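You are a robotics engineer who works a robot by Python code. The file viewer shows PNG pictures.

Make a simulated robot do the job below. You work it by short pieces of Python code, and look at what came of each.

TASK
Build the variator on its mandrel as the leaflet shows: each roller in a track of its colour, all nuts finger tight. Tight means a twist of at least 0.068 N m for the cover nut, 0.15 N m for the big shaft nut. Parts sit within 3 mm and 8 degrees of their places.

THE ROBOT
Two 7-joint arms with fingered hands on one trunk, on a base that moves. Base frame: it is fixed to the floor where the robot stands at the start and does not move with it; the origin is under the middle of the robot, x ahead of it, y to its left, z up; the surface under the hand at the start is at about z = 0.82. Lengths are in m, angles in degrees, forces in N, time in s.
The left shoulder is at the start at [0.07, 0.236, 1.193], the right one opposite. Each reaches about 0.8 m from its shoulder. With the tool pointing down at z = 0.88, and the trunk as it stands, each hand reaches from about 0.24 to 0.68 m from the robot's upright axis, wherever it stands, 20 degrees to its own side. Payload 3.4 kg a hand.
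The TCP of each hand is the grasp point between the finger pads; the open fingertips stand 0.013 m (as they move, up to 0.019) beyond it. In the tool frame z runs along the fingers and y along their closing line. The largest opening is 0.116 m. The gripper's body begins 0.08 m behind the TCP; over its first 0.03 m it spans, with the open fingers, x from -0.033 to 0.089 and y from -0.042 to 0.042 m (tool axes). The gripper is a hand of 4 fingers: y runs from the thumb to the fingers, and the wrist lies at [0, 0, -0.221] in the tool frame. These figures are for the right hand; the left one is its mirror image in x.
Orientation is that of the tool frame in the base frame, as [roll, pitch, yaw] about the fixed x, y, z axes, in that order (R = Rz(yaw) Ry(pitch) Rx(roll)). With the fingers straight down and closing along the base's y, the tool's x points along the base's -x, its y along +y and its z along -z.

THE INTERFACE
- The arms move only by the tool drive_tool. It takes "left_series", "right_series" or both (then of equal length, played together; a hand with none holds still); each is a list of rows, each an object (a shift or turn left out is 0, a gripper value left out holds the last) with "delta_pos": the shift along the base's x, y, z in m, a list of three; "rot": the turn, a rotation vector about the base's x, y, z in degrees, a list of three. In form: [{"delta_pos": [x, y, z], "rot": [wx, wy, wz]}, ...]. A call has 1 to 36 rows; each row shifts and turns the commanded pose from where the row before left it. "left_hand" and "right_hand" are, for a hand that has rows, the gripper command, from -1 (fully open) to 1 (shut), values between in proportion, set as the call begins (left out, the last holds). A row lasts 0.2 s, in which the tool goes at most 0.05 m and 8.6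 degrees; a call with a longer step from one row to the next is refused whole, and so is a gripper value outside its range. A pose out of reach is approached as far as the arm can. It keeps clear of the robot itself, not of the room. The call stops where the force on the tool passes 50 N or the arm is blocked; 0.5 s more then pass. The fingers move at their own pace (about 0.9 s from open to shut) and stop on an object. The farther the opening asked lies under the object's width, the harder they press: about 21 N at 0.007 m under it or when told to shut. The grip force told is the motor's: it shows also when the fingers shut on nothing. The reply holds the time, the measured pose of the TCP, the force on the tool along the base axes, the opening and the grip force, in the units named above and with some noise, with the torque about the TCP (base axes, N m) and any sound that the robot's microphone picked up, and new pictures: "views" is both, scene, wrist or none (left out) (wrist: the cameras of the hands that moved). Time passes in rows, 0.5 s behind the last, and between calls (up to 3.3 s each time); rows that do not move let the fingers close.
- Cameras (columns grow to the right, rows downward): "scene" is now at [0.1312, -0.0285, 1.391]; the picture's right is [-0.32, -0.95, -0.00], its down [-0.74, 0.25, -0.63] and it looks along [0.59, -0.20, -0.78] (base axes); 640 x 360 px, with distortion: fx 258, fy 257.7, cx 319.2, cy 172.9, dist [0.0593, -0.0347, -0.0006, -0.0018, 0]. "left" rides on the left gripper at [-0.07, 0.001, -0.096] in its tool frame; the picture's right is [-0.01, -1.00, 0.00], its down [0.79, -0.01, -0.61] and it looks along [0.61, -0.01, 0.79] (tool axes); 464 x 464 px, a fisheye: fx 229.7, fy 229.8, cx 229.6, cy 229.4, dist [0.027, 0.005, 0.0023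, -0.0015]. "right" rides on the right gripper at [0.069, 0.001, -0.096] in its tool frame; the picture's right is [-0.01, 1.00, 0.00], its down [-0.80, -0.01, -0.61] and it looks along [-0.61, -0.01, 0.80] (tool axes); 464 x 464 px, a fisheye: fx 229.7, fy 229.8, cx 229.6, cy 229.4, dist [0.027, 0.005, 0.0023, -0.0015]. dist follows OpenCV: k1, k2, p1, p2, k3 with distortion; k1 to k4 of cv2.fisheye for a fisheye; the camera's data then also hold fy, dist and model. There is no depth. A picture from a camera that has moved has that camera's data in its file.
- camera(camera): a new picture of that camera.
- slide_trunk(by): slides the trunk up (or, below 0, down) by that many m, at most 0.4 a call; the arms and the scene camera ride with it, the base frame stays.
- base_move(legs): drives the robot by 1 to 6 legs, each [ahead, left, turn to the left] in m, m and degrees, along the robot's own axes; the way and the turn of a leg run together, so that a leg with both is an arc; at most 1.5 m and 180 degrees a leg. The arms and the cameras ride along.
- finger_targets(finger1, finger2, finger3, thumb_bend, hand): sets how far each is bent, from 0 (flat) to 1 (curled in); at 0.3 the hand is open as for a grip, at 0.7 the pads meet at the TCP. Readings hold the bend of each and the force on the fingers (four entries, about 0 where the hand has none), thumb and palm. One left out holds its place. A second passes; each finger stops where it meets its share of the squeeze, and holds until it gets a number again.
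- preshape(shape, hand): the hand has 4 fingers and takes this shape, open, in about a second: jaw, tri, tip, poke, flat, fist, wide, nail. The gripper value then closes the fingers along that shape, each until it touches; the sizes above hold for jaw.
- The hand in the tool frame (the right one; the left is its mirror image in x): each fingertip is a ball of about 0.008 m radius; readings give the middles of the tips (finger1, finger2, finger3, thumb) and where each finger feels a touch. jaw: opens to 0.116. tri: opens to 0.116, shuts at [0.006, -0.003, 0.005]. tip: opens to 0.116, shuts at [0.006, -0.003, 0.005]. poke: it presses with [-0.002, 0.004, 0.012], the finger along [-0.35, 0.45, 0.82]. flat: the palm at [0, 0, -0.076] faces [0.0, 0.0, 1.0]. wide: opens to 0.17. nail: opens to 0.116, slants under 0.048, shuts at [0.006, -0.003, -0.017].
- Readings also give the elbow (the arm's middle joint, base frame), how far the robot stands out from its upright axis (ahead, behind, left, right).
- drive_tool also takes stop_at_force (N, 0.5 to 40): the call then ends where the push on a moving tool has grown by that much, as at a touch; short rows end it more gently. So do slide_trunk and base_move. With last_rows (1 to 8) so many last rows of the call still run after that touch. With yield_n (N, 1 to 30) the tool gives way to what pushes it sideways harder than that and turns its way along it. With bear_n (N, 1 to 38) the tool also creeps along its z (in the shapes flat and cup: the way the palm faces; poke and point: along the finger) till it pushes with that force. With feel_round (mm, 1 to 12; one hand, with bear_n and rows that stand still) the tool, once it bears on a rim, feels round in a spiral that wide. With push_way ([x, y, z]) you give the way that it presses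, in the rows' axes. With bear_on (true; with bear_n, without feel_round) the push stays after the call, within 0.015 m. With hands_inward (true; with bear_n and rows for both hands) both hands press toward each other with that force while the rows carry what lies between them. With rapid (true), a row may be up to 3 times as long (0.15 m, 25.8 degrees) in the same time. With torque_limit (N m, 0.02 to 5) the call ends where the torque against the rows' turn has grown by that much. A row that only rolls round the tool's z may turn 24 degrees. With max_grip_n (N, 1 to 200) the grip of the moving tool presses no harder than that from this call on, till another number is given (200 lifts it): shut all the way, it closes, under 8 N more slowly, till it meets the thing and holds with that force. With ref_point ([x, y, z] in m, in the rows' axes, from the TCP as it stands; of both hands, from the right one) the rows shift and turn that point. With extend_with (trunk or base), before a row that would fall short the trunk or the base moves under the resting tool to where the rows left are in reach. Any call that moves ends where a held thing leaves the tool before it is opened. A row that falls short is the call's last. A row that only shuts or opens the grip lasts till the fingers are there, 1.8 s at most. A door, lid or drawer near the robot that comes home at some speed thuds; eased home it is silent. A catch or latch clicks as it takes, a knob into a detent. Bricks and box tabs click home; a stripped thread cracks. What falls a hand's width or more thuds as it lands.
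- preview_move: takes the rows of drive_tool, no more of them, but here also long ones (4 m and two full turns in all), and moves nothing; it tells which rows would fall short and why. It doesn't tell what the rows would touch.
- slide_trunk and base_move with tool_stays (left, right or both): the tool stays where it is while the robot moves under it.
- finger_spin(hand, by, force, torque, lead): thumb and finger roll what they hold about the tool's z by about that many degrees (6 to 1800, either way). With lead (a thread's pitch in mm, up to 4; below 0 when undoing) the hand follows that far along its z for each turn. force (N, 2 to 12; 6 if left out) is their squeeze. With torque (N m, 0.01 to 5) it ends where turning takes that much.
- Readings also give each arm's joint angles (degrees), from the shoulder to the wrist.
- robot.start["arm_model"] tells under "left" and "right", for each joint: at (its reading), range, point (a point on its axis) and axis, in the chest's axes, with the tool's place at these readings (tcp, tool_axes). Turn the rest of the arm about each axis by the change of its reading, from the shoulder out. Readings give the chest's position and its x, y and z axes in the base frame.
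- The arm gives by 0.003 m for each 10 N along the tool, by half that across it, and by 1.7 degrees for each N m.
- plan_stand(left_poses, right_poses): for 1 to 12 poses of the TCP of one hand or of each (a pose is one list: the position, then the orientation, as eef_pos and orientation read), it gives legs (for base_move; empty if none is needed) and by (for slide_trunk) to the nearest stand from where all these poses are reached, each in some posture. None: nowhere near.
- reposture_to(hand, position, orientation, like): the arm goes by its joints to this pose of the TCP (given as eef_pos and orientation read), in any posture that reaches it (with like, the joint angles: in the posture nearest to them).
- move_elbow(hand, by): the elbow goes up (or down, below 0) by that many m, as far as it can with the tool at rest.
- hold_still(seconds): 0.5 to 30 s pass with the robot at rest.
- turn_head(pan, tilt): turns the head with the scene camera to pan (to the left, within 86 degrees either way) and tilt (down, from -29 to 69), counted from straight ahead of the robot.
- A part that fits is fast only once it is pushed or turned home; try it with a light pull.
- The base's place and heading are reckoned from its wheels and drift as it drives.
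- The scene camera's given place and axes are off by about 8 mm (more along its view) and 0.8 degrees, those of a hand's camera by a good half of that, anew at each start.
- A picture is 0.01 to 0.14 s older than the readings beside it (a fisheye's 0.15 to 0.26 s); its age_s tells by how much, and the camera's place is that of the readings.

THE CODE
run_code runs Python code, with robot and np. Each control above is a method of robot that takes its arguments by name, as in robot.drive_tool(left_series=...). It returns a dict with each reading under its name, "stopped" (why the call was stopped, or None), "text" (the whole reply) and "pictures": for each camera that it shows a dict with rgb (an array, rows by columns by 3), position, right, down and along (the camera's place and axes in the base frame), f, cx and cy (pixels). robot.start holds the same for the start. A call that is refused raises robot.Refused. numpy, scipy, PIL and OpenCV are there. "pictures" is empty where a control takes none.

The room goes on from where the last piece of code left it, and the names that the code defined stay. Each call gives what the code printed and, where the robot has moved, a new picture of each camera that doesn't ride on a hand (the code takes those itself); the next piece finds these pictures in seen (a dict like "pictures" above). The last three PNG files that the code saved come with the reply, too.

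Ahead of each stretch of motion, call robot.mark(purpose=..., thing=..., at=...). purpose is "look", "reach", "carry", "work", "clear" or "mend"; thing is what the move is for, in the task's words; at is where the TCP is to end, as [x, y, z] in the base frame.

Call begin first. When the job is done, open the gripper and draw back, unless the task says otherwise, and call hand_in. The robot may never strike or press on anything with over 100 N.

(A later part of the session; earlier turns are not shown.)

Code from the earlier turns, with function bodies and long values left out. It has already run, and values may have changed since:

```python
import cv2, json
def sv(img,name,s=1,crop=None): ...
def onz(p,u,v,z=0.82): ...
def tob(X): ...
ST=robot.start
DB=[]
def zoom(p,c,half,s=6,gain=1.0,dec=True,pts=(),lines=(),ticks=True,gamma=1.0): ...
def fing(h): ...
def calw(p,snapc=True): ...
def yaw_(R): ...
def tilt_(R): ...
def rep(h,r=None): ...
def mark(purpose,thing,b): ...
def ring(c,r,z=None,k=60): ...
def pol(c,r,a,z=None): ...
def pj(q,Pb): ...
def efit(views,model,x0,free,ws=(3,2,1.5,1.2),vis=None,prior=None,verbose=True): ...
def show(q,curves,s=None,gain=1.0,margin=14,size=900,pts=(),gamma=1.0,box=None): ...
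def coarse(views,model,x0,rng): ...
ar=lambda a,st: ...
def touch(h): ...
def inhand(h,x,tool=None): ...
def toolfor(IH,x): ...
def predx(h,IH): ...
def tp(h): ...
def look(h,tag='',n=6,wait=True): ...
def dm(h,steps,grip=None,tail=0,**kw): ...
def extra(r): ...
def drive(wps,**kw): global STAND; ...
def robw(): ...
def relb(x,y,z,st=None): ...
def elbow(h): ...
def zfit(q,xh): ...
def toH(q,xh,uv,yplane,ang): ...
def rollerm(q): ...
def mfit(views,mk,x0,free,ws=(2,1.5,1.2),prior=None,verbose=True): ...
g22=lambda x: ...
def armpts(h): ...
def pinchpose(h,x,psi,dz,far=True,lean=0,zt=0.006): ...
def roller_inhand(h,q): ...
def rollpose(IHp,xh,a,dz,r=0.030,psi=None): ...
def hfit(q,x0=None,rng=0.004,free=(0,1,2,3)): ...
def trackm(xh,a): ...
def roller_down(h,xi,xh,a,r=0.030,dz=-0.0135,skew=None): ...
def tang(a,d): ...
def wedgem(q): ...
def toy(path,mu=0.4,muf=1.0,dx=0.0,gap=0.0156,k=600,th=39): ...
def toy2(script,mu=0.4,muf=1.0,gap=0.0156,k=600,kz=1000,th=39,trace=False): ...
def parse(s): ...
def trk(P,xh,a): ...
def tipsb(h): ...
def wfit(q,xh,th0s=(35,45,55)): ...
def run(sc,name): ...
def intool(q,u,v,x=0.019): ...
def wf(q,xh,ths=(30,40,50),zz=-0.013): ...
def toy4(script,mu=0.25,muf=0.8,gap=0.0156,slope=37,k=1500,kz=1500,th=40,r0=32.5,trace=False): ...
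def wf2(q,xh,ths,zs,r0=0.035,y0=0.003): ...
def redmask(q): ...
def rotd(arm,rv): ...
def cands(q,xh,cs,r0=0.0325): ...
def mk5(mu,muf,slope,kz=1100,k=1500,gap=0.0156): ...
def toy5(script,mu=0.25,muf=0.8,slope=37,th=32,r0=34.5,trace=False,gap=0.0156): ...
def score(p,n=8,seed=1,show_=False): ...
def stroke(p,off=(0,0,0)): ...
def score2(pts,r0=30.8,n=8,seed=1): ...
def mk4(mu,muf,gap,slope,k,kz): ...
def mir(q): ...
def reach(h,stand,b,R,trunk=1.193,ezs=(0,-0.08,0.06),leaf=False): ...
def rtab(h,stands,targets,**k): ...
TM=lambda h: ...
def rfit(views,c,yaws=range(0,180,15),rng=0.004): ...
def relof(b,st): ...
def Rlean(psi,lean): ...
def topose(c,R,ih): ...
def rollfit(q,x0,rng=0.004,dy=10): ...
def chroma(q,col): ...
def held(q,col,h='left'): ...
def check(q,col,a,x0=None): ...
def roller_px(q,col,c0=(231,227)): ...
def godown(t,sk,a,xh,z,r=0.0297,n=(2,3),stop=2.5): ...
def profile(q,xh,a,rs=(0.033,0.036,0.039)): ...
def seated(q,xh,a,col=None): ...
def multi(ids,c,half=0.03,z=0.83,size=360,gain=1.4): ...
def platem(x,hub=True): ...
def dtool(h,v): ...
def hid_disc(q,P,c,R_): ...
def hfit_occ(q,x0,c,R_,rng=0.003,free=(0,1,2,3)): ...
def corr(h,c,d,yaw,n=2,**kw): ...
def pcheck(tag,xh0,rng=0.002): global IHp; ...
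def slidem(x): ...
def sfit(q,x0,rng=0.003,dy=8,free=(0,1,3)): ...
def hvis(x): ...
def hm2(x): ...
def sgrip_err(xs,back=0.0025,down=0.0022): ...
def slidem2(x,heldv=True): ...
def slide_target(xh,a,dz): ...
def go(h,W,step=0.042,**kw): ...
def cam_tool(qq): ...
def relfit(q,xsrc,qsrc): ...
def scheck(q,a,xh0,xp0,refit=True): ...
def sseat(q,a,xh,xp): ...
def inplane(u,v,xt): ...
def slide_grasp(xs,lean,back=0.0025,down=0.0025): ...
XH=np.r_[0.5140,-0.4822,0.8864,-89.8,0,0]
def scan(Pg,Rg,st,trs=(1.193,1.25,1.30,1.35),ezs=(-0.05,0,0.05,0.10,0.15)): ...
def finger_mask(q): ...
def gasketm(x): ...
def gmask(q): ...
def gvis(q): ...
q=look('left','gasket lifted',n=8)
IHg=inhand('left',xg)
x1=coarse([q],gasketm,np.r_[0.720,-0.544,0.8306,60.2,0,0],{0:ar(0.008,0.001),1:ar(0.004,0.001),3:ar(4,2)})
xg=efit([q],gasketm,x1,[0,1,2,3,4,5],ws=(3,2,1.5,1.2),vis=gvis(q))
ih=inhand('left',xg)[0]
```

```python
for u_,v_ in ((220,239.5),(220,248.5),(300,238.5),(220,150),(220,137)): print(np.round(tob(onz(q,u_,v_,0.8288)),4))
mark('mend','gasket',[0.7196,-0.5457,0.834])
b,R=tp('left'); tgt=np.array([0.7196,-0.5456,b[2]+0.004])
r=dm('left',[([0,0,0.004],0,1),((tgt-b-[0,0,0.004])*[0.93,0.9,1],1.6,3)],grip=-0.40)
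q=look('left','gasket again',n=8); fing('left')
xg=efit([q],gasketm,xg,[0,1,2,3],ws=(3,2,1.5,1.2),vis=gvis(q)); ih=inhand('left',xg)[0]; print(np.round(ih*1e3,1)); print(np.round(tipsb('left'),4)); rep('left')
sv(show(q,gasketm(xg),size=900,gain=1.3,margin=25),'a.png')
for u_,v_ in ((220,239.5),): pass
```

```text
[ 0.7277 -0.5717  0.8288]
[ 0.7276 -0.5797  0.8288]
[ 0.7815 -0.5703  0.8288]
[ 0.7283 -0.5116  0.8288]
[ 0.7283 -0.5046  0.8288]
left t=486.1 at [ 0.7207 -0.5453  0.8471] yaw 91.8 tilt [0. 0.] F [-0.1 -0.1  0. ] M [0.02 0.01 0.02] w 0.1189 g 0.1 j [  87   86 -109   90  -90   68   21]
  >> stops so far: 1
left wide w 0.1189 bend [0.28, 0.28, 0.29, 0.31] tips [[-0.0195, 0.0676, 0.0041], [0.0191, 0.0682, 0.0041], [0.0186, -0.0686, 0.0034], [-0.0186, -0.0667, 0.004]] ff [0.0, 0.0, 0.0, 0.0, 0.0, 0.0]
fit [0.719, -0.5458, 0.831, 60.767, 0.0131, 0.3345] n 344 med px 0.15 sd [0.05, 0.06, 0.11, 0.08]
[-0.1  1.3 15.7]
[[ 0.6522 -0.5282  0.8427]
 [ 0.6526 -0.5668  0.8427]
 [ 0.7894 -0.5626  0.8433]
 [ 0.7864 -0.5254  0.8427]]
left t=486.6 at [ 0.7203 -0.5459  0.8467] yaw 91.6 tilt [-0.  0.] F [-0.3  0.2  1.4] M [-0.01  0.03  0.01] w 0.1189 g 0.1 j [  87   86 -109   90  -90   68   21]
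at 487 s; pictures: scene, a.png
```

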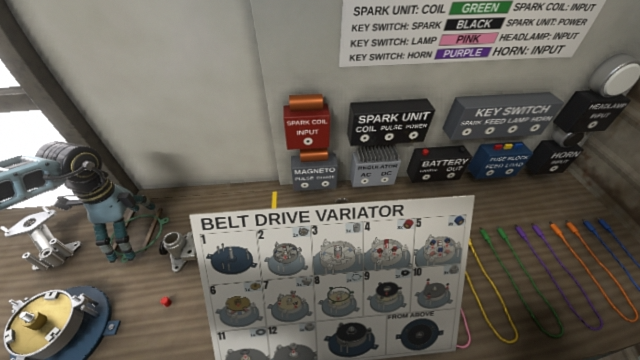

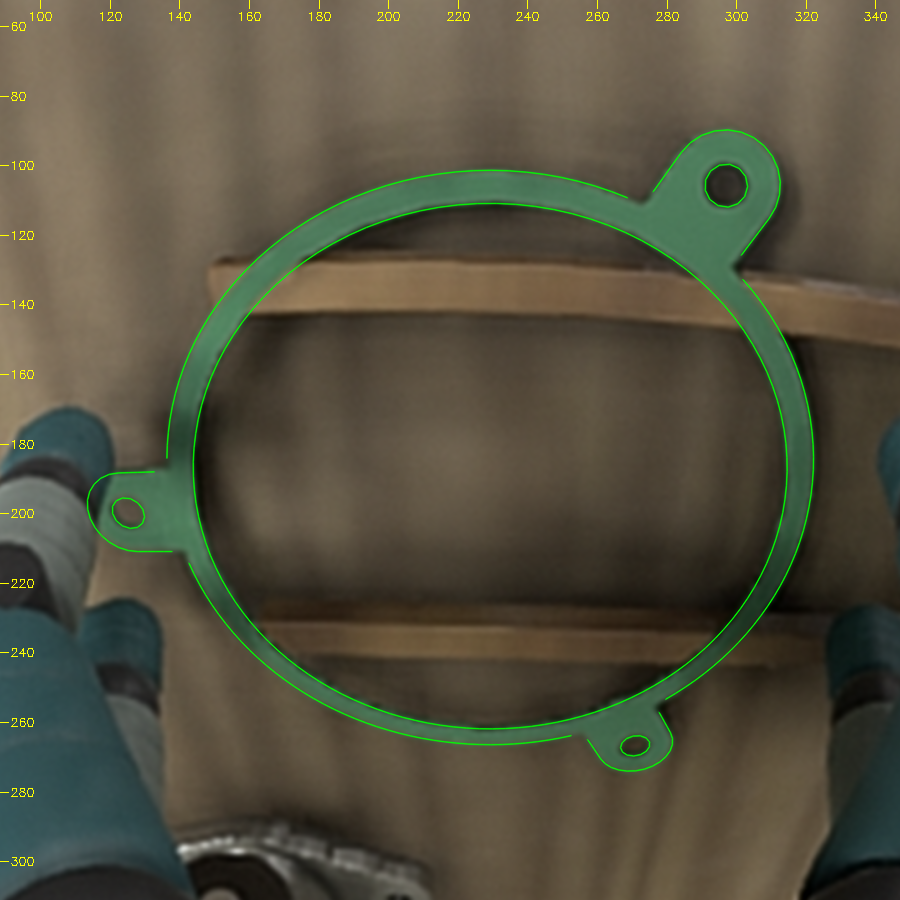

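```python
r=dm('left',[([-0.001,0.0007,-0.005],0,1),([0,0,-0.007],0,2),([0,0,-0.0035],0,4)],stop_at_force=1.8)
q=look('left','gasket down 2',n=8); fing('left'); touch('left')
xg=efit([q],gasketm,xg,[0,1,2,3],ws=(3,2,1.5,1.2),vis=gvis(q)); ih=inhand('left',xg)[0]; print(np.round(ih*1e3,1)); print(np.round(tipsb('left'),4)); rep('left')
sv(show(q,gasketm(xg),size=900,gain=1.3,margin=25),'a.png')
```

```text
left t=488.1 at [ 0.7193 -0.5452  0.8312] yaw 91.6 tilt [-0.  0.] F [0.1 0.1 0.3] M [-0.01 -0.01  0.  ] w 0.1189 g 0.2 j [  85   85 -110   89  -90   66   21]
  >> stops so far: 1
left wide w 0.1189 bend [0.28, 0.28, 0.29, 0.31] tips [[-0.0195, 0.0676, 0.0041], [0.0191, 0.0682, 0.0041], [0.0186, -0.0686, 0.0034], [-0.0186, -0.0667, 0.004]] ff [0.1, 0.2, 0.0, 0.0, 0.0, 0.1]
touch None meanF [0.02 0.17 0.41]
fit [0.719, -0.5464, 0.8302, 60.6636, 0.0131, 0.3345] n 334 med px 0.16 sd [0.05, 0.06, 0.09, 0.07]
[0.9 0.2 1.6]
[[ 0.6511 -0.5278  0.8278]
 [ 0.6515 -0.5664  0.8278]
 [ 0.7882 -0.5624  0.8283]
 [ 0.7854 -0.5252  0.8278]]
left t=488.6 at [ 0.7192 -0.5455  0.8318] yaw 91.5 tilt [-0.1  0. ] F [0.6 0.9 1.3] M [-0.01  0.03  0.03] w 0.1189 g 0.0 j [  85   85 -110   88  -90   66   21]
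at 489 s; pictures: scene, a.png
```

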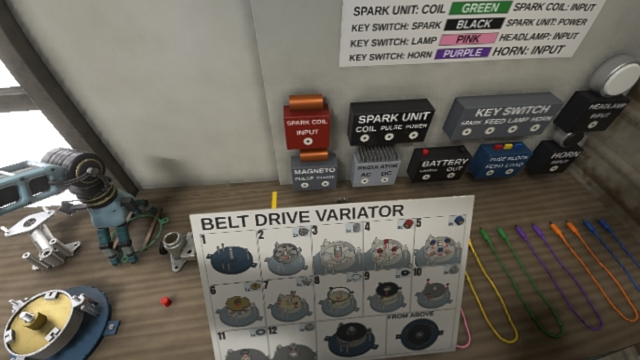

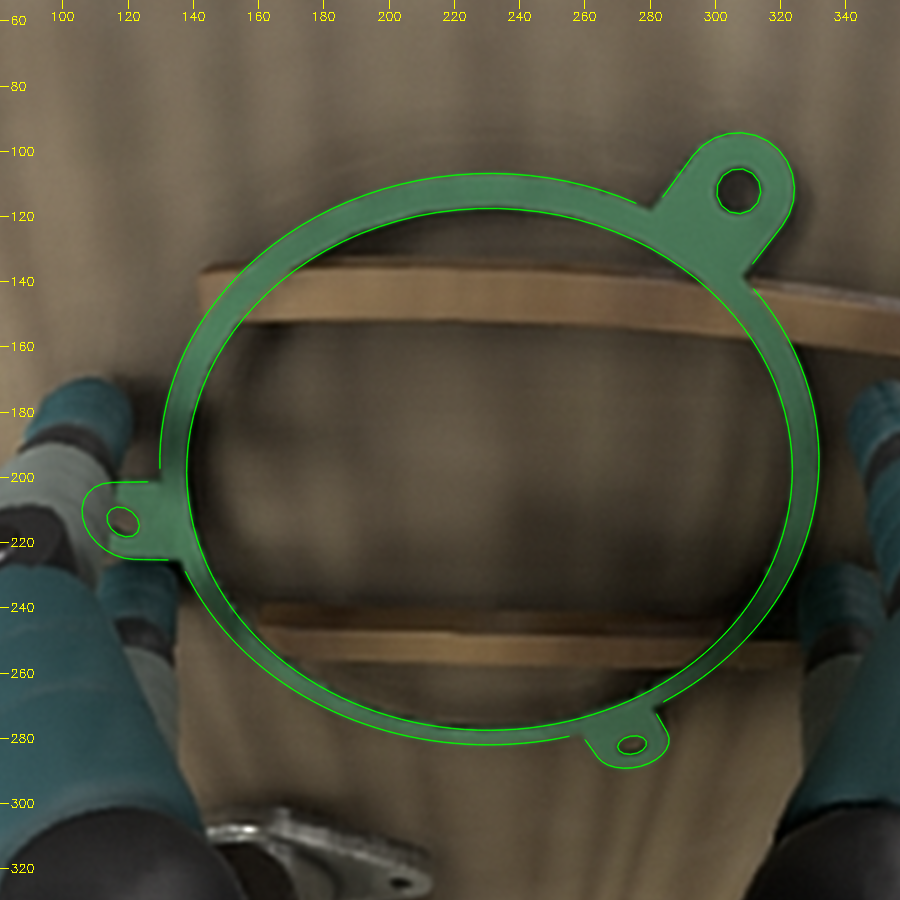

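```python
r=dm('left',[([0,0,0.0005],0,1),([0,0,0],0,4)],grip=-0.10,max_grip_n=3)
q=look('left','gasket grip 2',n=8); fing('left'); touch('left'); print(ST['left_gripper_force'])
xg=efit([q],gasketm,coarse([q],gasketm,xg,{0:ar(0.004,0.001),1:ar(0.003,0.001)}),[0,1,2,3,4,5],ws=(3,2,1.5,1.2),vis=gvis(q)); IHg=inhand('left',xg); print(np.round(IHg[0]*1e3,1))
sv(show(q,gasketm(xg),size=900,gain=1.3,margin=25),'a.png')
```

```text
left t=489.8 at [ 0.7192 -0.5455  0.8323] yaw 91.5 tilt [-0.1  0. ] F [0.2 0.1 3. ] M [-0.    0.01 -0.01] w 0.1028 g 2.5 j [  85   85 -110   89  -90   66   21]
  >> stops so far: 1
left wide w 0.1028 bend [0.35, 0.35, 0.35, 0.35] tips [[-0.0191, 0.0593, 0.0051], [0.0193, 0.0582, 0.0051], [0.0189, -0.0581, 0.0047], [-0.019, -0.0583, 0.0049]] ff [2.7, 2.9, 2.7, 0.0, 2.8, 0.1]
touch [[-0.0167, 0.0542, 0.005], [0.0171, 0.0541, 0.0042], [0.0169, -0.0536, 0.0047], [-0.0174, -0.0532, 0.0051]] meanF [-0.16 -0.03  1.93]
3.7
fit [0.7187, -0.5464, 0.8304, 60.721, -0.1447, 0.3556] n 313 med px 0.15 sd [0.08, 0.06, 0.13, 0.1, 0.17, 0.21]
[0.6 0.1 2.1]
at 490 s; pictures: scene, a.png
```

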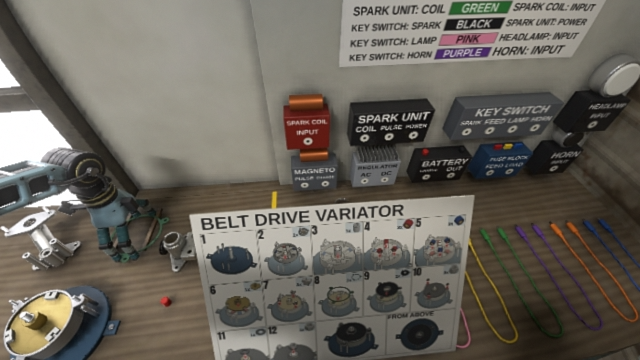

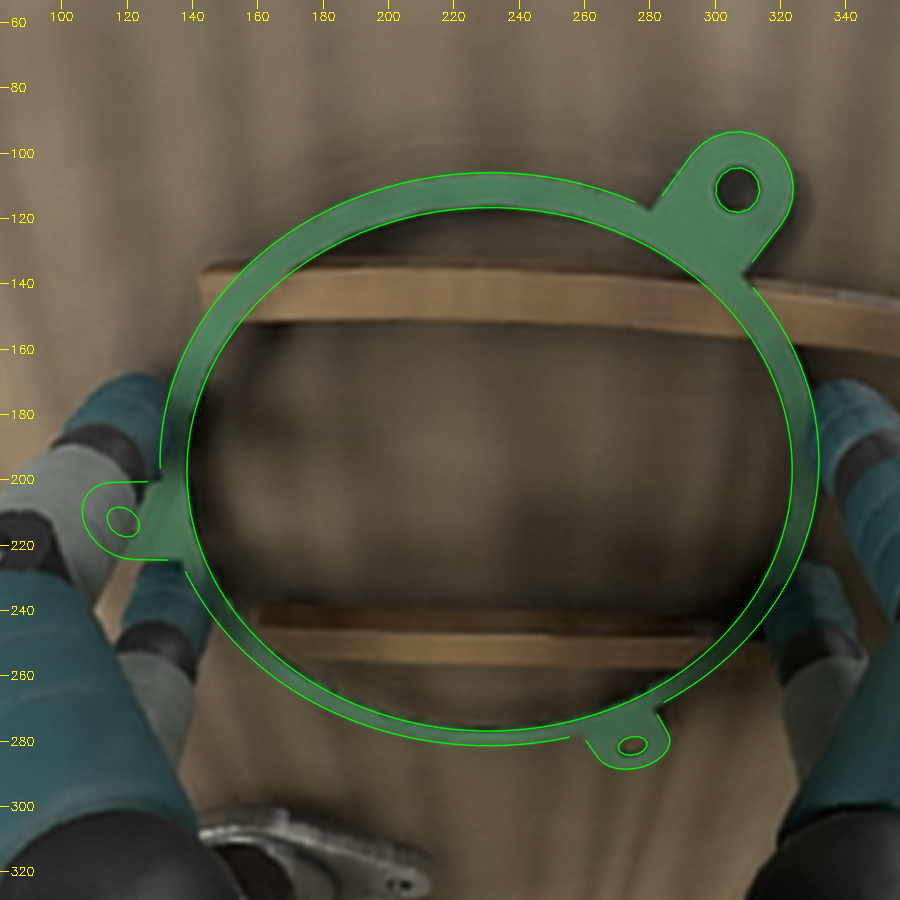

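```python
mark('carry','gasket',[0.514,-0.482,0.897])
r=dm('left',[([0,0,0.006],0,2),([0,0,0.012],0,2)])
q=look('left','gasket lifted 2',n=8); fing('left'); touch('left')
xg=efit([q],gasketm,predx('left',IHg),[0,1,2,3,4,5],ws=(3,2,1.5,1.2),vis=gvis(q)); IHg=inhand('left',xg); print(np.round(IHg[0]*1e3,1))
sv(show(q,gasketm(xg),size=900,gain=1.3,margin=25),'a.png')
```

```text
left t=491.6 at [ 0.7188 -0.5458  0.8504] yaw 91.5 tilt [-0.1  0.1] F [-0.6  0.  -0.8] M [0.   0.02 0.01] w 0.1028 g 3.0 j [  87   86 -108   90  -90   69   21]
  >> stops so far: 1
left wide w 0.1028 bend [0.35, 0.35, 0.35, 0.35] tips [[-0.0191, 0.0593, 0.0051], [0.0193, 0.0582, 0.0051], [0.0189, -0.0581, 0.0047], [-0.019, -0.0583, 0.0049]] ff [2.3, 2.8, 2.4, 0.1, 2.6, 0.0]
touch [[-0.0158, 0.0523, 0.0028], [0.0157, 0.0533, 0.003], [0.0167, -0.0531, 0.0037], [-0.0153, -0.0514, 0.0026]] meanF [ 0.35  0.18 -0.27]
fit [0.7186, -0.5463, 0.8478, 60.6732, -0.2997, 0.1994] n 311 med px 0.17 sd [0.1, 0.07, 0.18, 0.13, 0.21, 0.25]
[0.5 0.1 2.1]
at 492 s; pictures: scene, a.png
```

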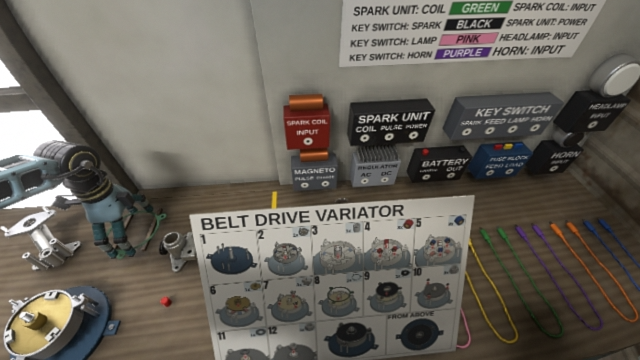

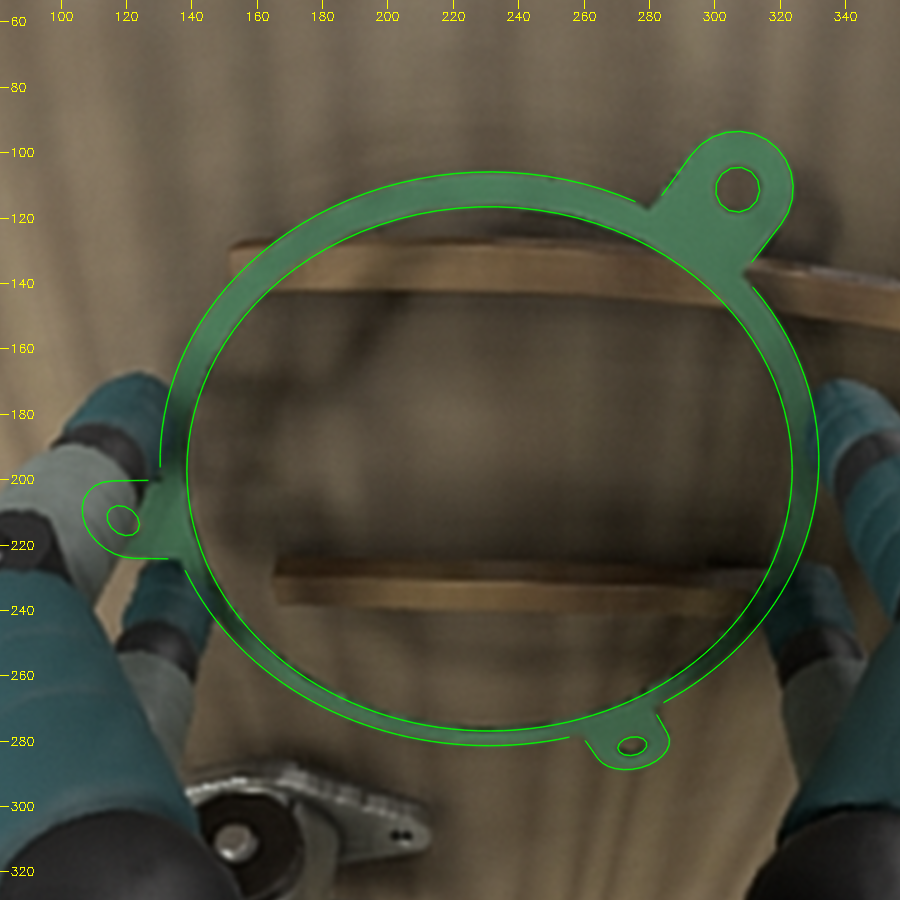

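```python
GREF=(xg,q)
xt=np.r_[XH[:2],XH[2]+0.0235,XH[3]+150,0,0]; Pd,Rd=toolfor(IHg,xt); print(Pd,yaw_(Rd),tilt_(Rd))
b,R=tp('left')
W=[((0.715,-0.543,0.925),R),((0.66,-0.525,0.955),R),(Pd+[0.015,-0.004,0.04],Rd),(Pd+[0,0,0.02],Rd),(Pd,Rd)]
r=go('left',W,step=0.03)
def gcheck(tag,xh0):
    global GREF
    q=look('left',tag,n=8)
    x=efit([q],gasketm,relfit(q,*GREF),[0,1,2,3,4,5],ws=(2,1.5,1.2),vis=gvis(q)); print('shift in hand',np.round((x-relfit(q,*GREF))*[1e3,1e3,1e3,1,1,1],2))
    m=gmask(q)
    def vis(qq,ci,c):
        a=np.round(pj(qq,c)).astype(int).clip(0,463); return (m[a[:,1],a[:,0]]==0)&(a[:,0]>150)&(a[:,0]<315)|((m[a[:,1],a[:,0]]==0)&(a[:,1]<165))
    xh=efit([q],hm2,coarse([q],hm2,xh0,{0:ar(0.003,0.001),1:ar(0.003,0.001)}),[0,1,2,3],ws=(2,1.5,1.2),vis=vis)
    print('gasket - housing mm',np.round((x[:3]-xh[:3])*1e3,2),'yaw %.2f'%((x[3]-xh[3]-30+60)%120-60),'tilt',np.round(x[4:6],1))
    studs=[ring(pol(xh,0.065,xh[3]+150+a,xh[2]+0.017),0.0025,k=16) for a in (0,120,240)]
    ims=[show(q,gasketm(x)+[s_],box=ring(s_.mean(0),0.011),size=430,margin=3,gain=1.1) for s_ in studs]
    sv(np.hstack(ims),'b.png'); sv(show(q,hm2(xh),size=900,margin=25),'a.png'); touch('left'); fing('left')
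    return q,x,xh
if r and not r['stopped']: q,x,xh=gcheck('gasket over studs',XH)
```

```text
[ 0.5141 -0.4817  0.912 ] 90.97869887065437 [0.121  0.3182]
preview left : every row is in reach
left t=495.8 at [ 0.5141 -0.4817  0.912 ] yaw 91.0 tilt [0.1 0.3] F [-0.2  0.4 -0.3] M [ 0.02 -0.    0.02] w 0.1028 g 3.1 j [  96  136 -104  126 -100   84    7]
  >> stops so far: 1
fit [0.5151, -0.4811, 0.9114, 60.6931, 0.5214, 0.4332] n 317 med px 0.21 sd [0.1, 0.08, 0.16, 0.11, 0.22, 0.21]
shift in hand [ 0.05  0.2  -0.02  0.1   0.42  0.43]
fit [0.5131, -0.483, 0.8858, -89.7558, 0.0, 0.0] n 184 med px 0.17 sd [0.1, 0.17, 0.18, 0.18]
gasket - housing mm [ 1.99  1.89 25.54] yaw 0.45 tilt [0.5 0.4]
touch [[-0.0155, 0.0522, 0.0028], [0.0151, 0.0526, 0.0026], [0.0155, -0.0532, 0.0027], [-0.0152, -0.0525, 0.0031]] meanF [ 0.38 -0.03 -0.02]
left wide w 0.1028 bend [0.35, 0.35, 0.35, 0.35] tips [[-0.0191, 0.0593, 0.0051], [0.0193, 0.0582, 0.0051], [0.0189, -0.0581, 0.0047], [-0.019, -0.0583, 0.0049]] ff [2.5, 2.7, 2.5, 0.0, 2.6, 0.0]
at 496 s; pictures: scene, b.png, a.png
```

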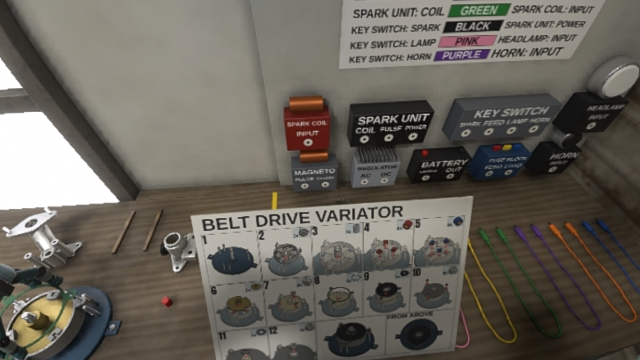

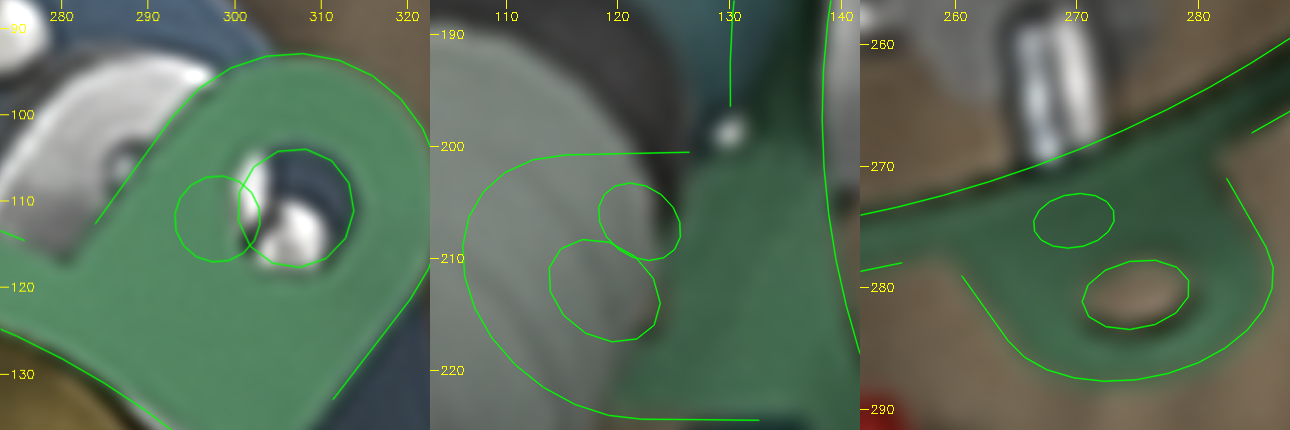

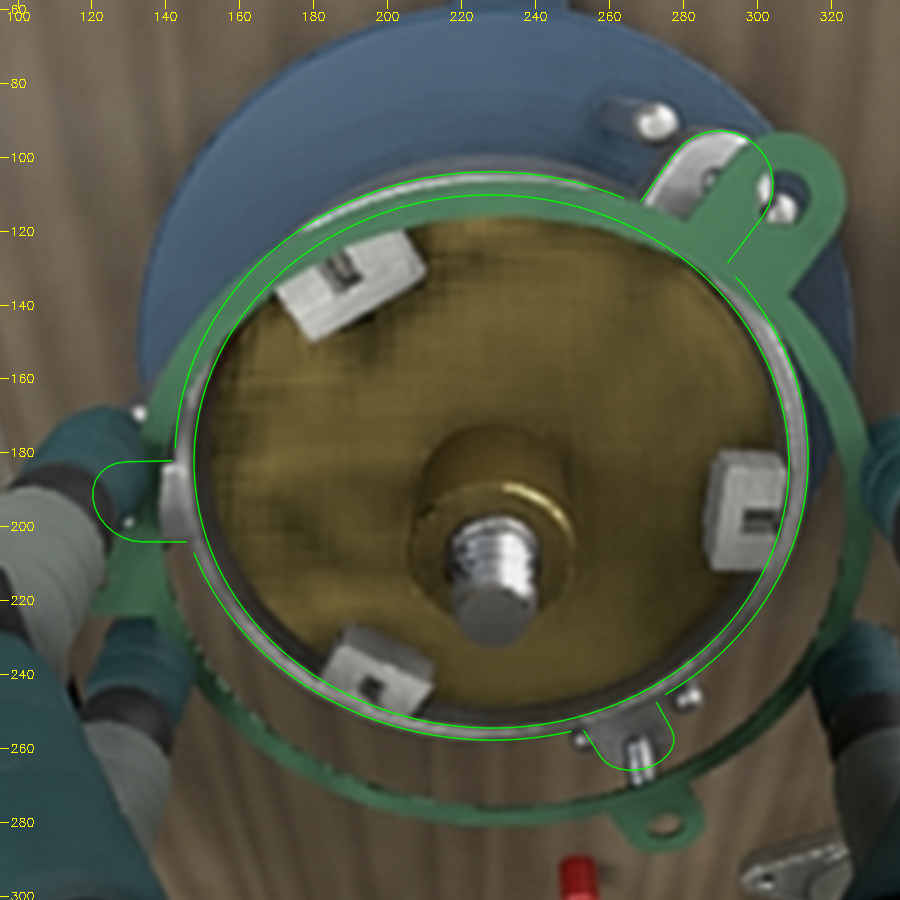

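```python
rep('left')
r=corr('left',x,[-0.0016,-0.0014,-0.005],-0.3,n=3,stop_at_force=2)
q,x,xh=gcheck('gasket 2',xh)
```

```text
left t=496.3 at [ 0.5151 -0.4808  0.9135] yaw 91.4 tilt [0.1 0.4] F [0.1 0.9 0.1] M [-0.01 -0.    0.  ] w 0.1028 g 3.0 j [  96  136 -104  126 -100   84    7]
left t=497.3 at [ 0.5135 -0.4822  0.9085] yaw 91.1 tilt [0.1 0.4] F [-0.3  0.2  0.3] M [-0.01  0.03  0.01] w 0.1028 g 2.7 j [  96  137 -105  126 -100   83    7]
  >> stops so far: 1
fit [0.5134, -0.4828, 0.9066, 60.394, 0.4686, 0.3559] n 313 med px 0.17 sd [0.1, 0.07, 0.16, 0.11, 0.22, 0.21]
shift in hand [ 0.11  0.07 -0.19  0.15  0.35  0.41]
fit [0.5138, -0.4832, 0.8866, -89.8902, 0.0, 0.0] n 161 med px 0.23 sd [0.12, 0.16, 0.19, 0.18]
gasket - housing mm [-0.44  0.36 20.  ] yaw 0.28 tilt [0.5 0.4]
touch [[-0.0157, 0.0516, 0.0034], [0.0166, 0.0527, 0.0033], [0.0159, -0.0525, 0.0027], [-0.0162, -0.0524, 0.0032]] meanF [-0.22  0.21 -0.26]
left wide w 0.1028 bend [0.35, 0.35, 0.35, 0.35] tips [[-0.0191, 0.0593, 0.0051], [0.0193, 0.0582, 0.0051], [0.0189, -0.0581, 0.0047], [-0.019, -0.0583, 0.0049]] ff [2.4, 2.8, 2.4, 0.0, 2.7, 0.0]
at 498 s; pictures: scene, b.png, a.png
```

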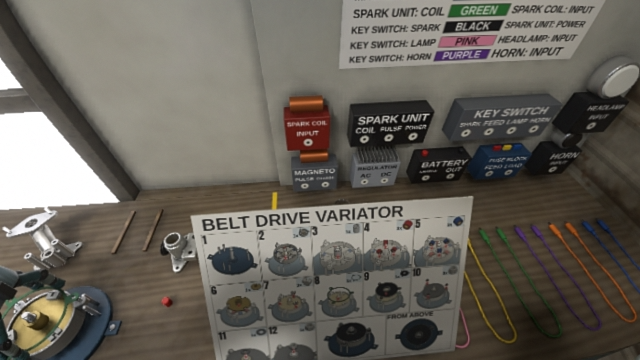

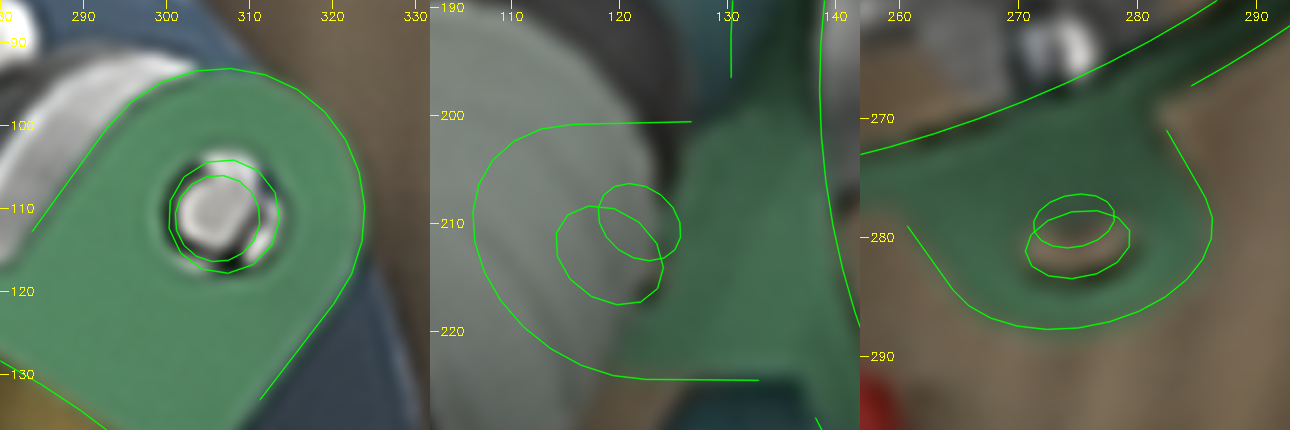

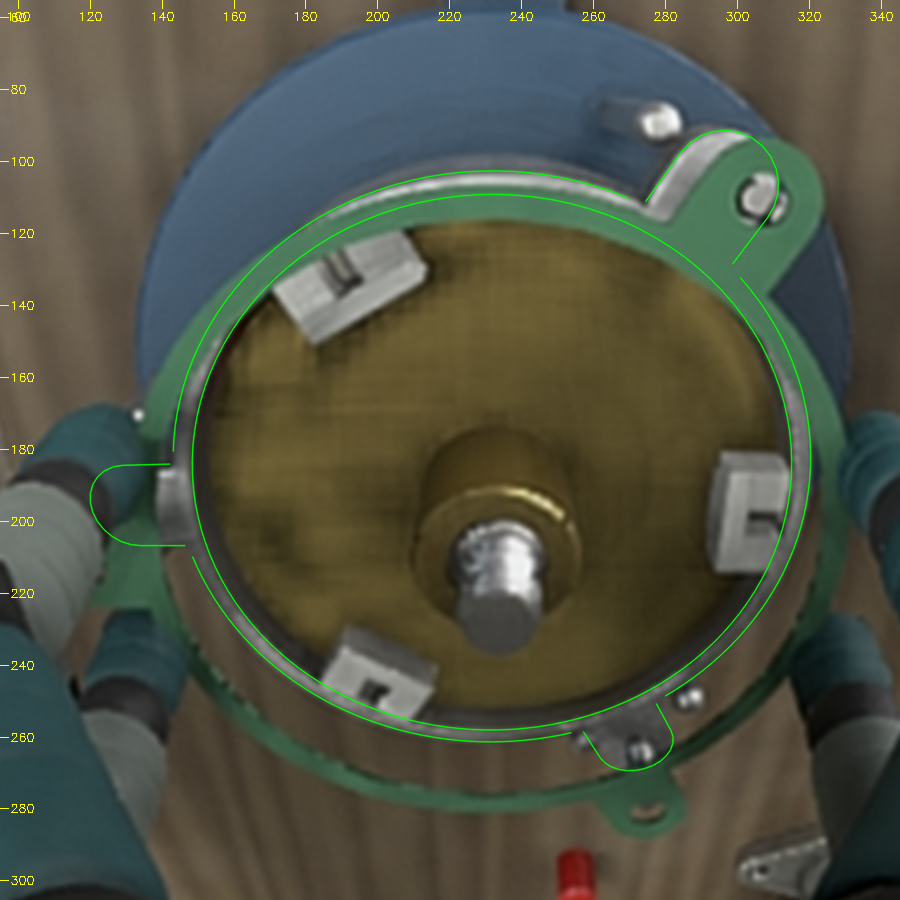

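```python
r=dm('left',[([0.0002,-0.0001,-0.006],0,5)],stop_at_force=1.8)
q,x,xh=gcheck('gasket 3',xh)
```

```text
left t=499.4 at [ 0.5131 -0.4819  0.9049] yaw 90.9 tilt [0.2 0.5] F [ 0.7 -0.1 -0.3] M [-0.02 -0.01 -0.01] w 0.1032 g 2.7 j [  95  136 -106  126 -101   82    7] STOP: stopped in row 5 (left hand): the force on the tool changed by as much as was asked; the commanded pose now lies on the row's line, as far along as the tool got
  >> stops so far: 1
fit [0.5132, -0.4825, 0.9024, 60.3412, 0.136, 0.2228] n 311 med px 0.17 sd [0.11, 0.08, 0.19, 0.12, 0.23, 0.22]
shift in hand [ 0.17 -0.03 -0.33  0.2  -0.02  0.27]
fit [0.5137, -0.4831, 0.887, -89.9533, 0.0, 0.0] n 136 med px 0.22 sd [0.14, 0.23, 0.24, 0.22]
gasket - housing mm [-0.53  0.59 15.39] yaw 0.29 tilt [0.1 0.2]
touch [[-0.0155, 0.0521, 0.0041], [0.0161, 0.0529, 0.0049], [0.0161, -0.0534, 0.0037], [-0.0166, -0.0514, 0.0044]] meanF [ 1.22 -0.5  -0.34]
left wide w 0.1032 bend [0.35, 0.35, 0.35, 0.35] tips [[-0.0191, 0.0593, 0.0051], [0.0193, 0.0582, 0.0051], [0.0189, -0.0581, 0.0047], [-0.0193, -0.0585, 0.0047]] ff [1.7, 2.9, 2.9, 0.0, 3.4, 0.0]
at 500 s; pictures: scene, b.png, a.png
```

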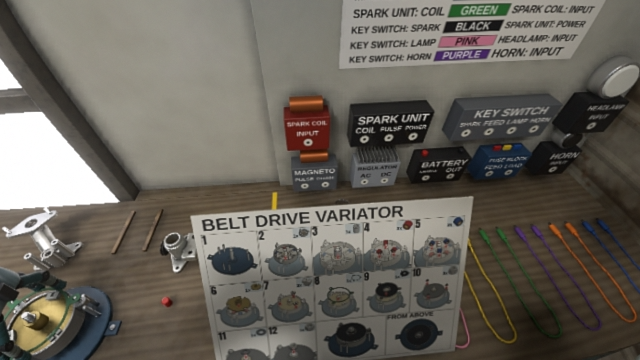

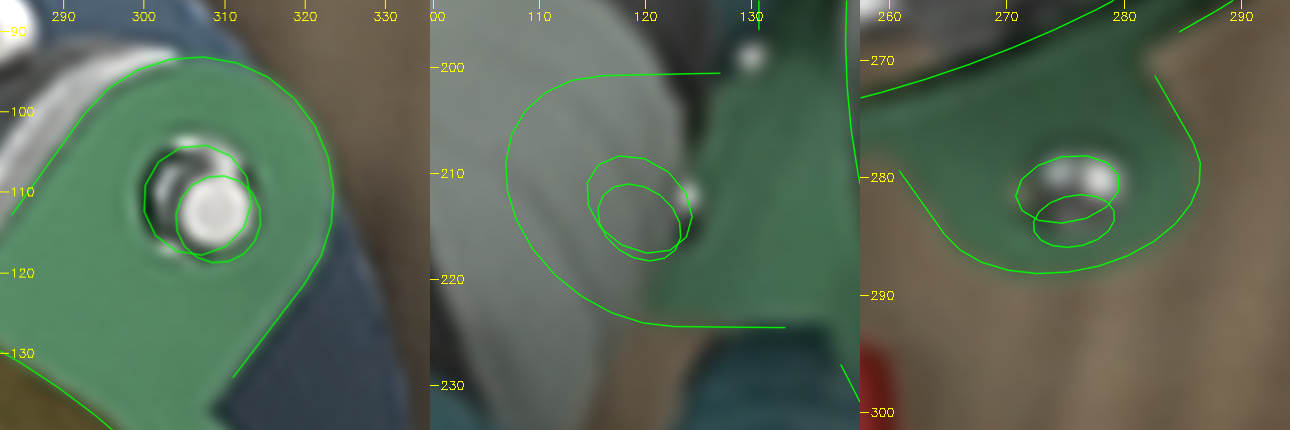

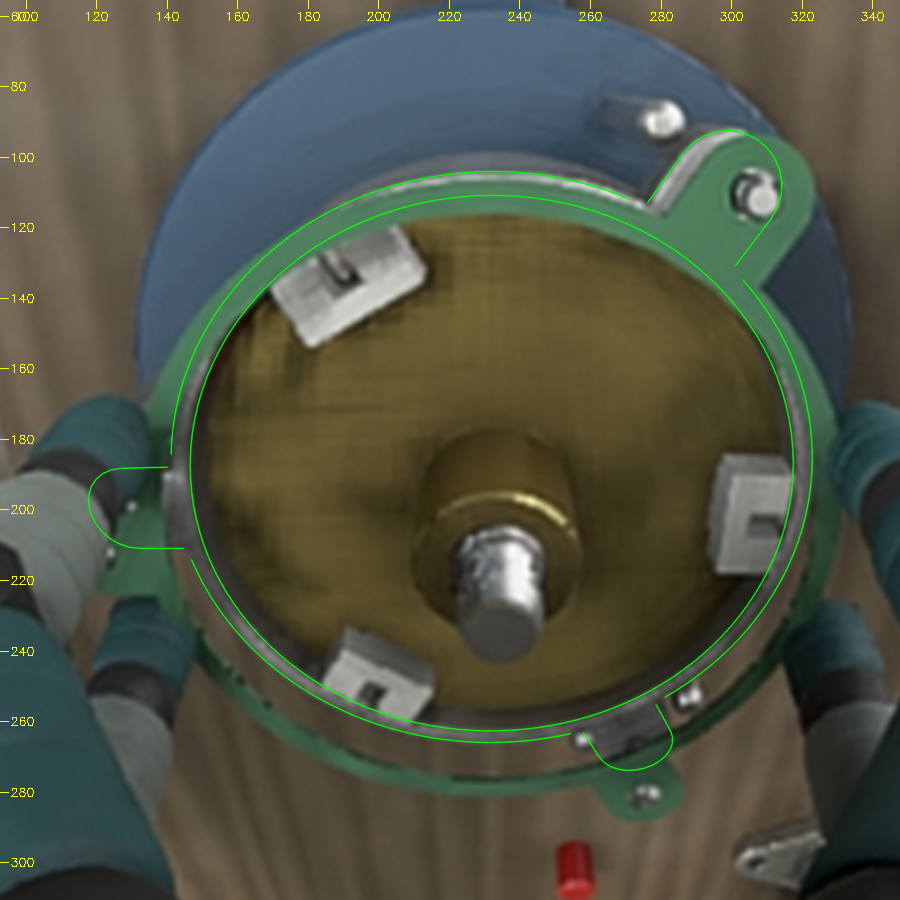

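```python
r=dm('left',[([0.0007,-0.0004,-0.0005],-0.15,1),([0,0,-0.006],0,4)],stop_at_force=2.5)
q,x,xh=gcheck('gasket 4',xh)
```

```text
left t=501.4 at [ 0.5138 -0.4823  0.8984] yaw 90.8 tilt [0.2 0.5] F [-0.6  0.7 -0.2] M [-0.01 -0.03  0.02] w 0.1032 g 3.0 j [  95  136 -107  125 -102   81    7]
  >> stops so far: 1
fit [0.5135, -0.4823, 0.8954, 60.2822, 0.1038, 0.2703] n 306 med px 0.17 sd [0.09, 0.07, 0.17, 0.16, 0.22, 0.2]
shift in hand [ 0.02  0.2  -0.29  0.22 -0.06  0.36]
fit [0.5134, -0.4815, 0.8884, -90.4875, 0.0, 0.0] n 87 med px 0.21 sd [0.21, 0.78, 0.65, 0.35]
gasket - housing mm [ 0.05 -0.79  6.98] yaw 0.77 tilt [0.1 0.3]
touch [[-0.0165, 0.0532, 0.0046], [0.0178, 0.0531, 0.0036], [0.0164, -0.0533, 0.0029], [-0.0173, -0.0522, 0.0025]] meanF [-0.16 -0.04 -0.07]
left wide w 0.1031 bend [0.35, 0.35, 0.35, 0.35] tips [[-0.0191, 0.0593, 0.0051], [0.0193, 0.0582, 0.0051], [0.0189, -0.0581, 0.0047], [-0.0193, -0.0585, 0.0047]] ff [2.0, 2.9, 2.2, 0.0, 2.9, 0.0]
at 502 s; pictures: scene, b.png, a.png
```

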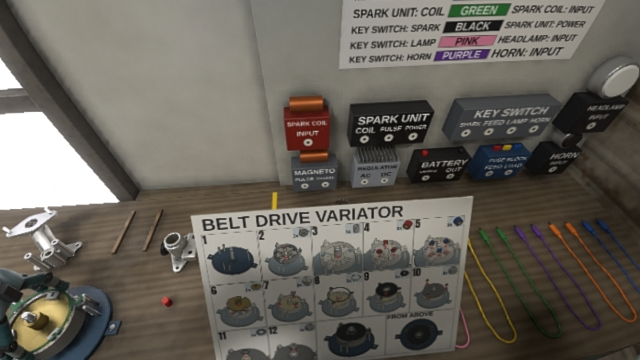

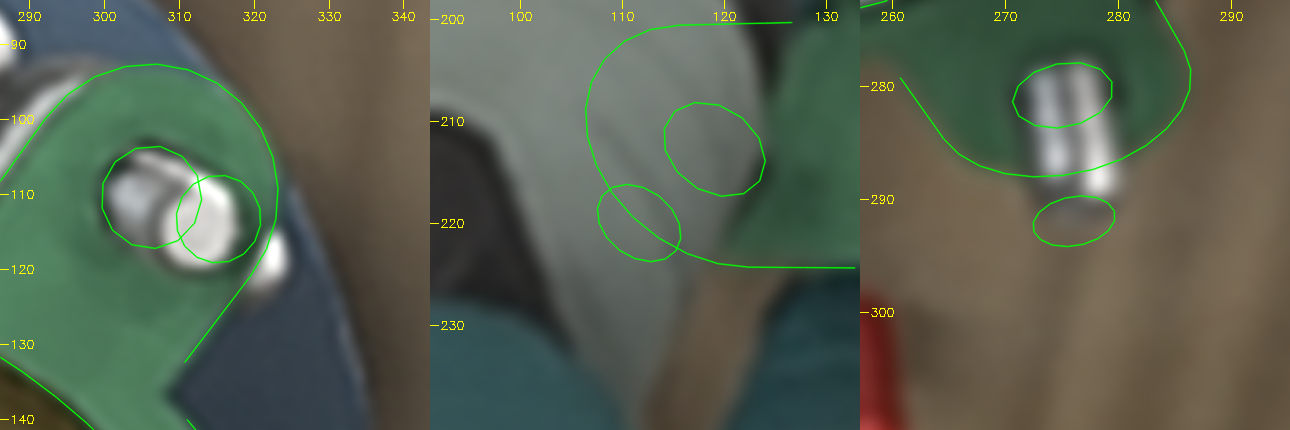

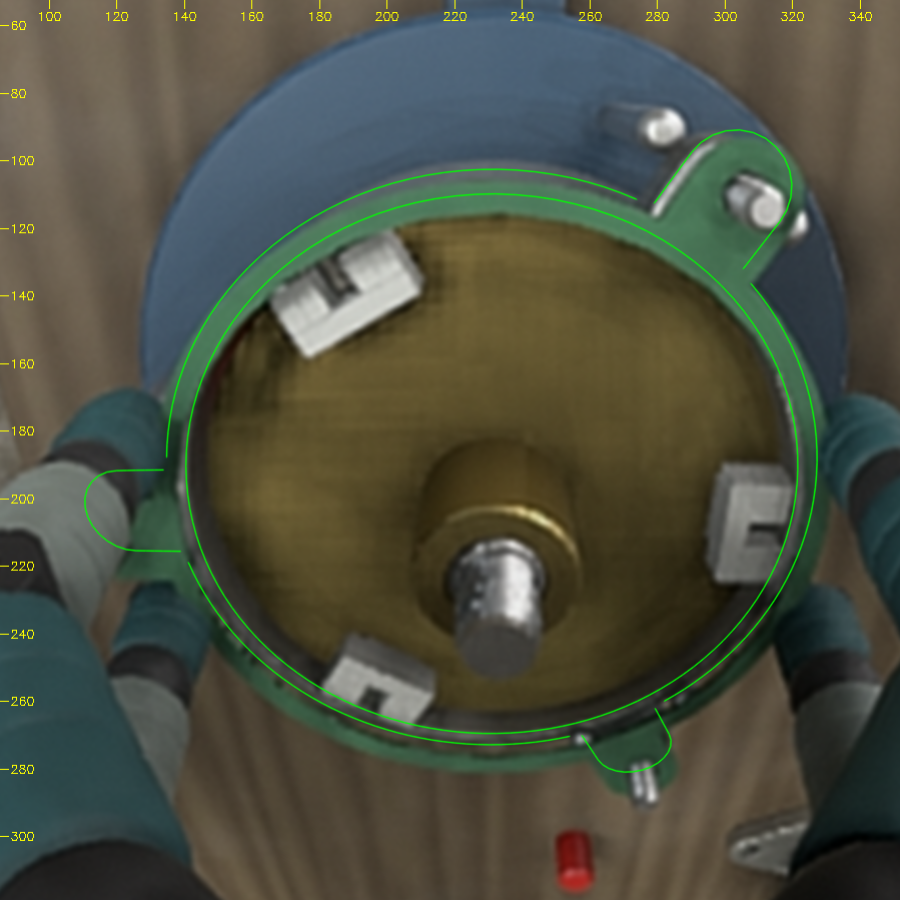

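```python
b,R=tp('left'); mark('clear','gasket',b+[0,0,0.05])
r=dm('left',[([0,0,0],0,2)],grip=-0.42); fing('left')
r=dm('left',[([0,0,0.045],0,3)])
q=look('left','gasket placed',n=10); QGP=q['id']
x=efit([q],gasketm,coarse([q],gasketm,np.r_[XH[:2],XH[2]+0.002,60.2,0,0],{0:ar(0.002,0.001),1:ar(0.002,0.001),2:ar(0.004,0.002)}),[0,1,2,3,4,5],ws=(2,1.5,1.2),vis=gvis(q))
sv(zoom(q,pj(q,XH[:3])[0],100,4.8,1.1),'a.png')
```

```text
left t=503.1 at [ 0.5135 -0.482   0.8978] yaw 90.8 tilt [0.2 0.5] F [-0.1  0.1  0.1] M [-0.02 -0.01  0.04] w 0.1177 g 0.0 j [  95  136 -107  125 -102   81    7]
  >> stops so far: 1
left wide w 0.1177 bend [0.28, 0.28, 0.27, 0.28] tips [[-0.0188, 0.0683, 0.0039], [0.019, 0.0676, 0.0042], [0.0192, -0.0696, 0.0046], [-0.0184, -0.0681, 0.0035]] ff [0.1, 0.0, 0.1, 0.0, 0.0, 0.0]
left t=504.2 at [ 0.5135 -0.482   0.9428] yaw 90.8 tilt [0.2 0.5] F [-0.3 -0.2 -0.1] M [-0.03 -0.01  0.  ] w 0.1180 g 0.2 j [ 96 137 -99 127 -97  88   7]
  >> stops so far: 1
fit [0.5135, -0.4824, 0.8887, 60.2974, 0.0999, 0.0918] n 328 med px 0.15 sd [0.1, 0.08, 0.23, 0.14, 0.31, 0.35]
at 505 s; pictures: scene, a.png
```

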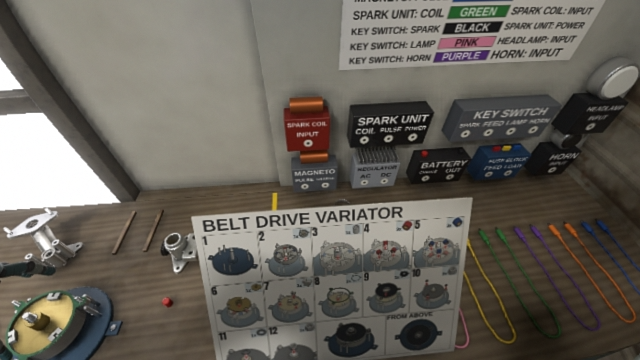

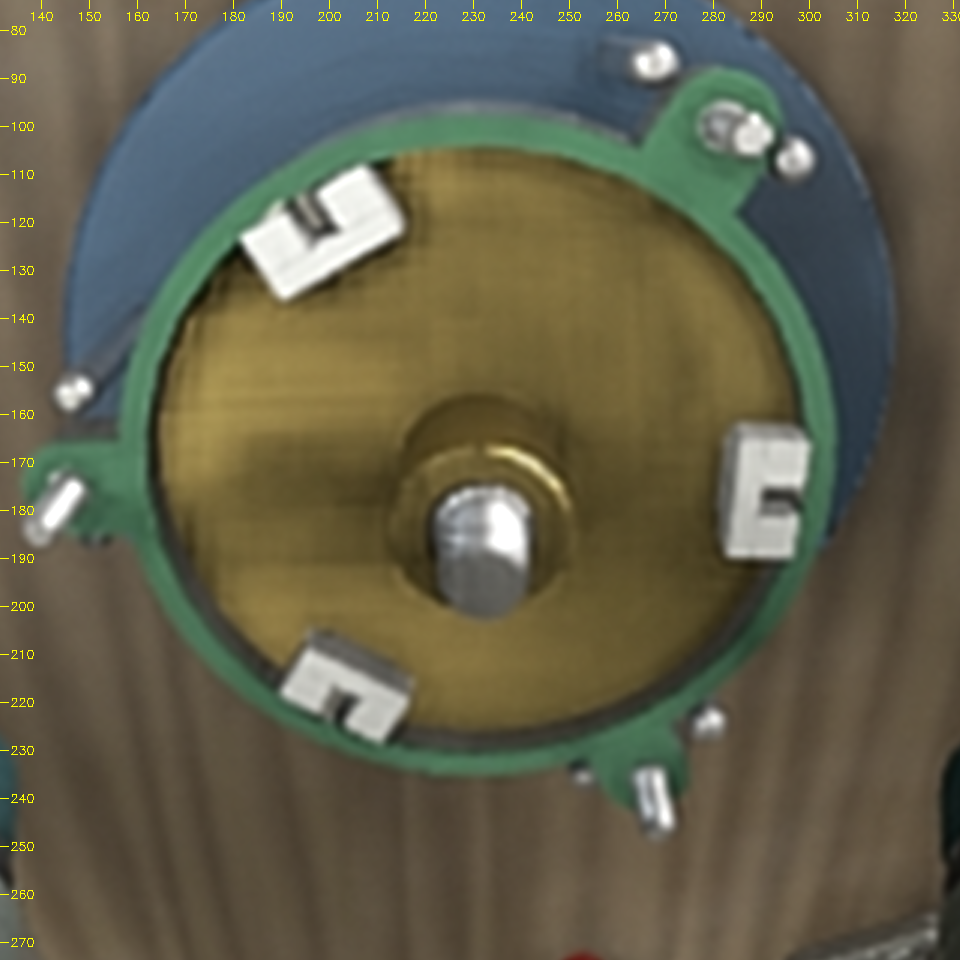

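```python
XG=x.copy()
ids=[]
for p in DB[100:]:
    if p['cam']=='left':
        pp=calw(p); a=pj(pp,[0.753,0.186,0.83])[0]; d=np.linalg.norm(tob(pp['position'])-[0.753,0.186,0.83])
        if np.hypot(a[0]-231,a[1]-231)<235 and a[1]<300 and d<0.35: print(p['id'],p['tag'],np.round(a),np.round(tob(pp['position']),2))
sc=[p['id'] for p in DB if p['cam']=='scene']; print(sc)
sv(multi([0,127,110,111],(0.753,0.186),0.085,0.825,330,2.0),'a.png')
v=calw(DB[110]); sv(zoom(v,(390,85),80,6,2.2),'b.png')
```

```text
159 slideA hover [424. 199.] [0.78 0.37 1.  ]
160 slideA down [450. 207.] [0.78 0.37 0.96]
161 slideA grip [450. 207.] [0.78 0.37 0.96]
[0, 1, 4, 8, 13, 16, 19, 22, 28, 34, 36, 40, 42, 45, 49, 50, 57, 98, 100, 126, 127, 131, 144, 146, 170, 175]
at 505 s; pictures: a.png, b.png
```

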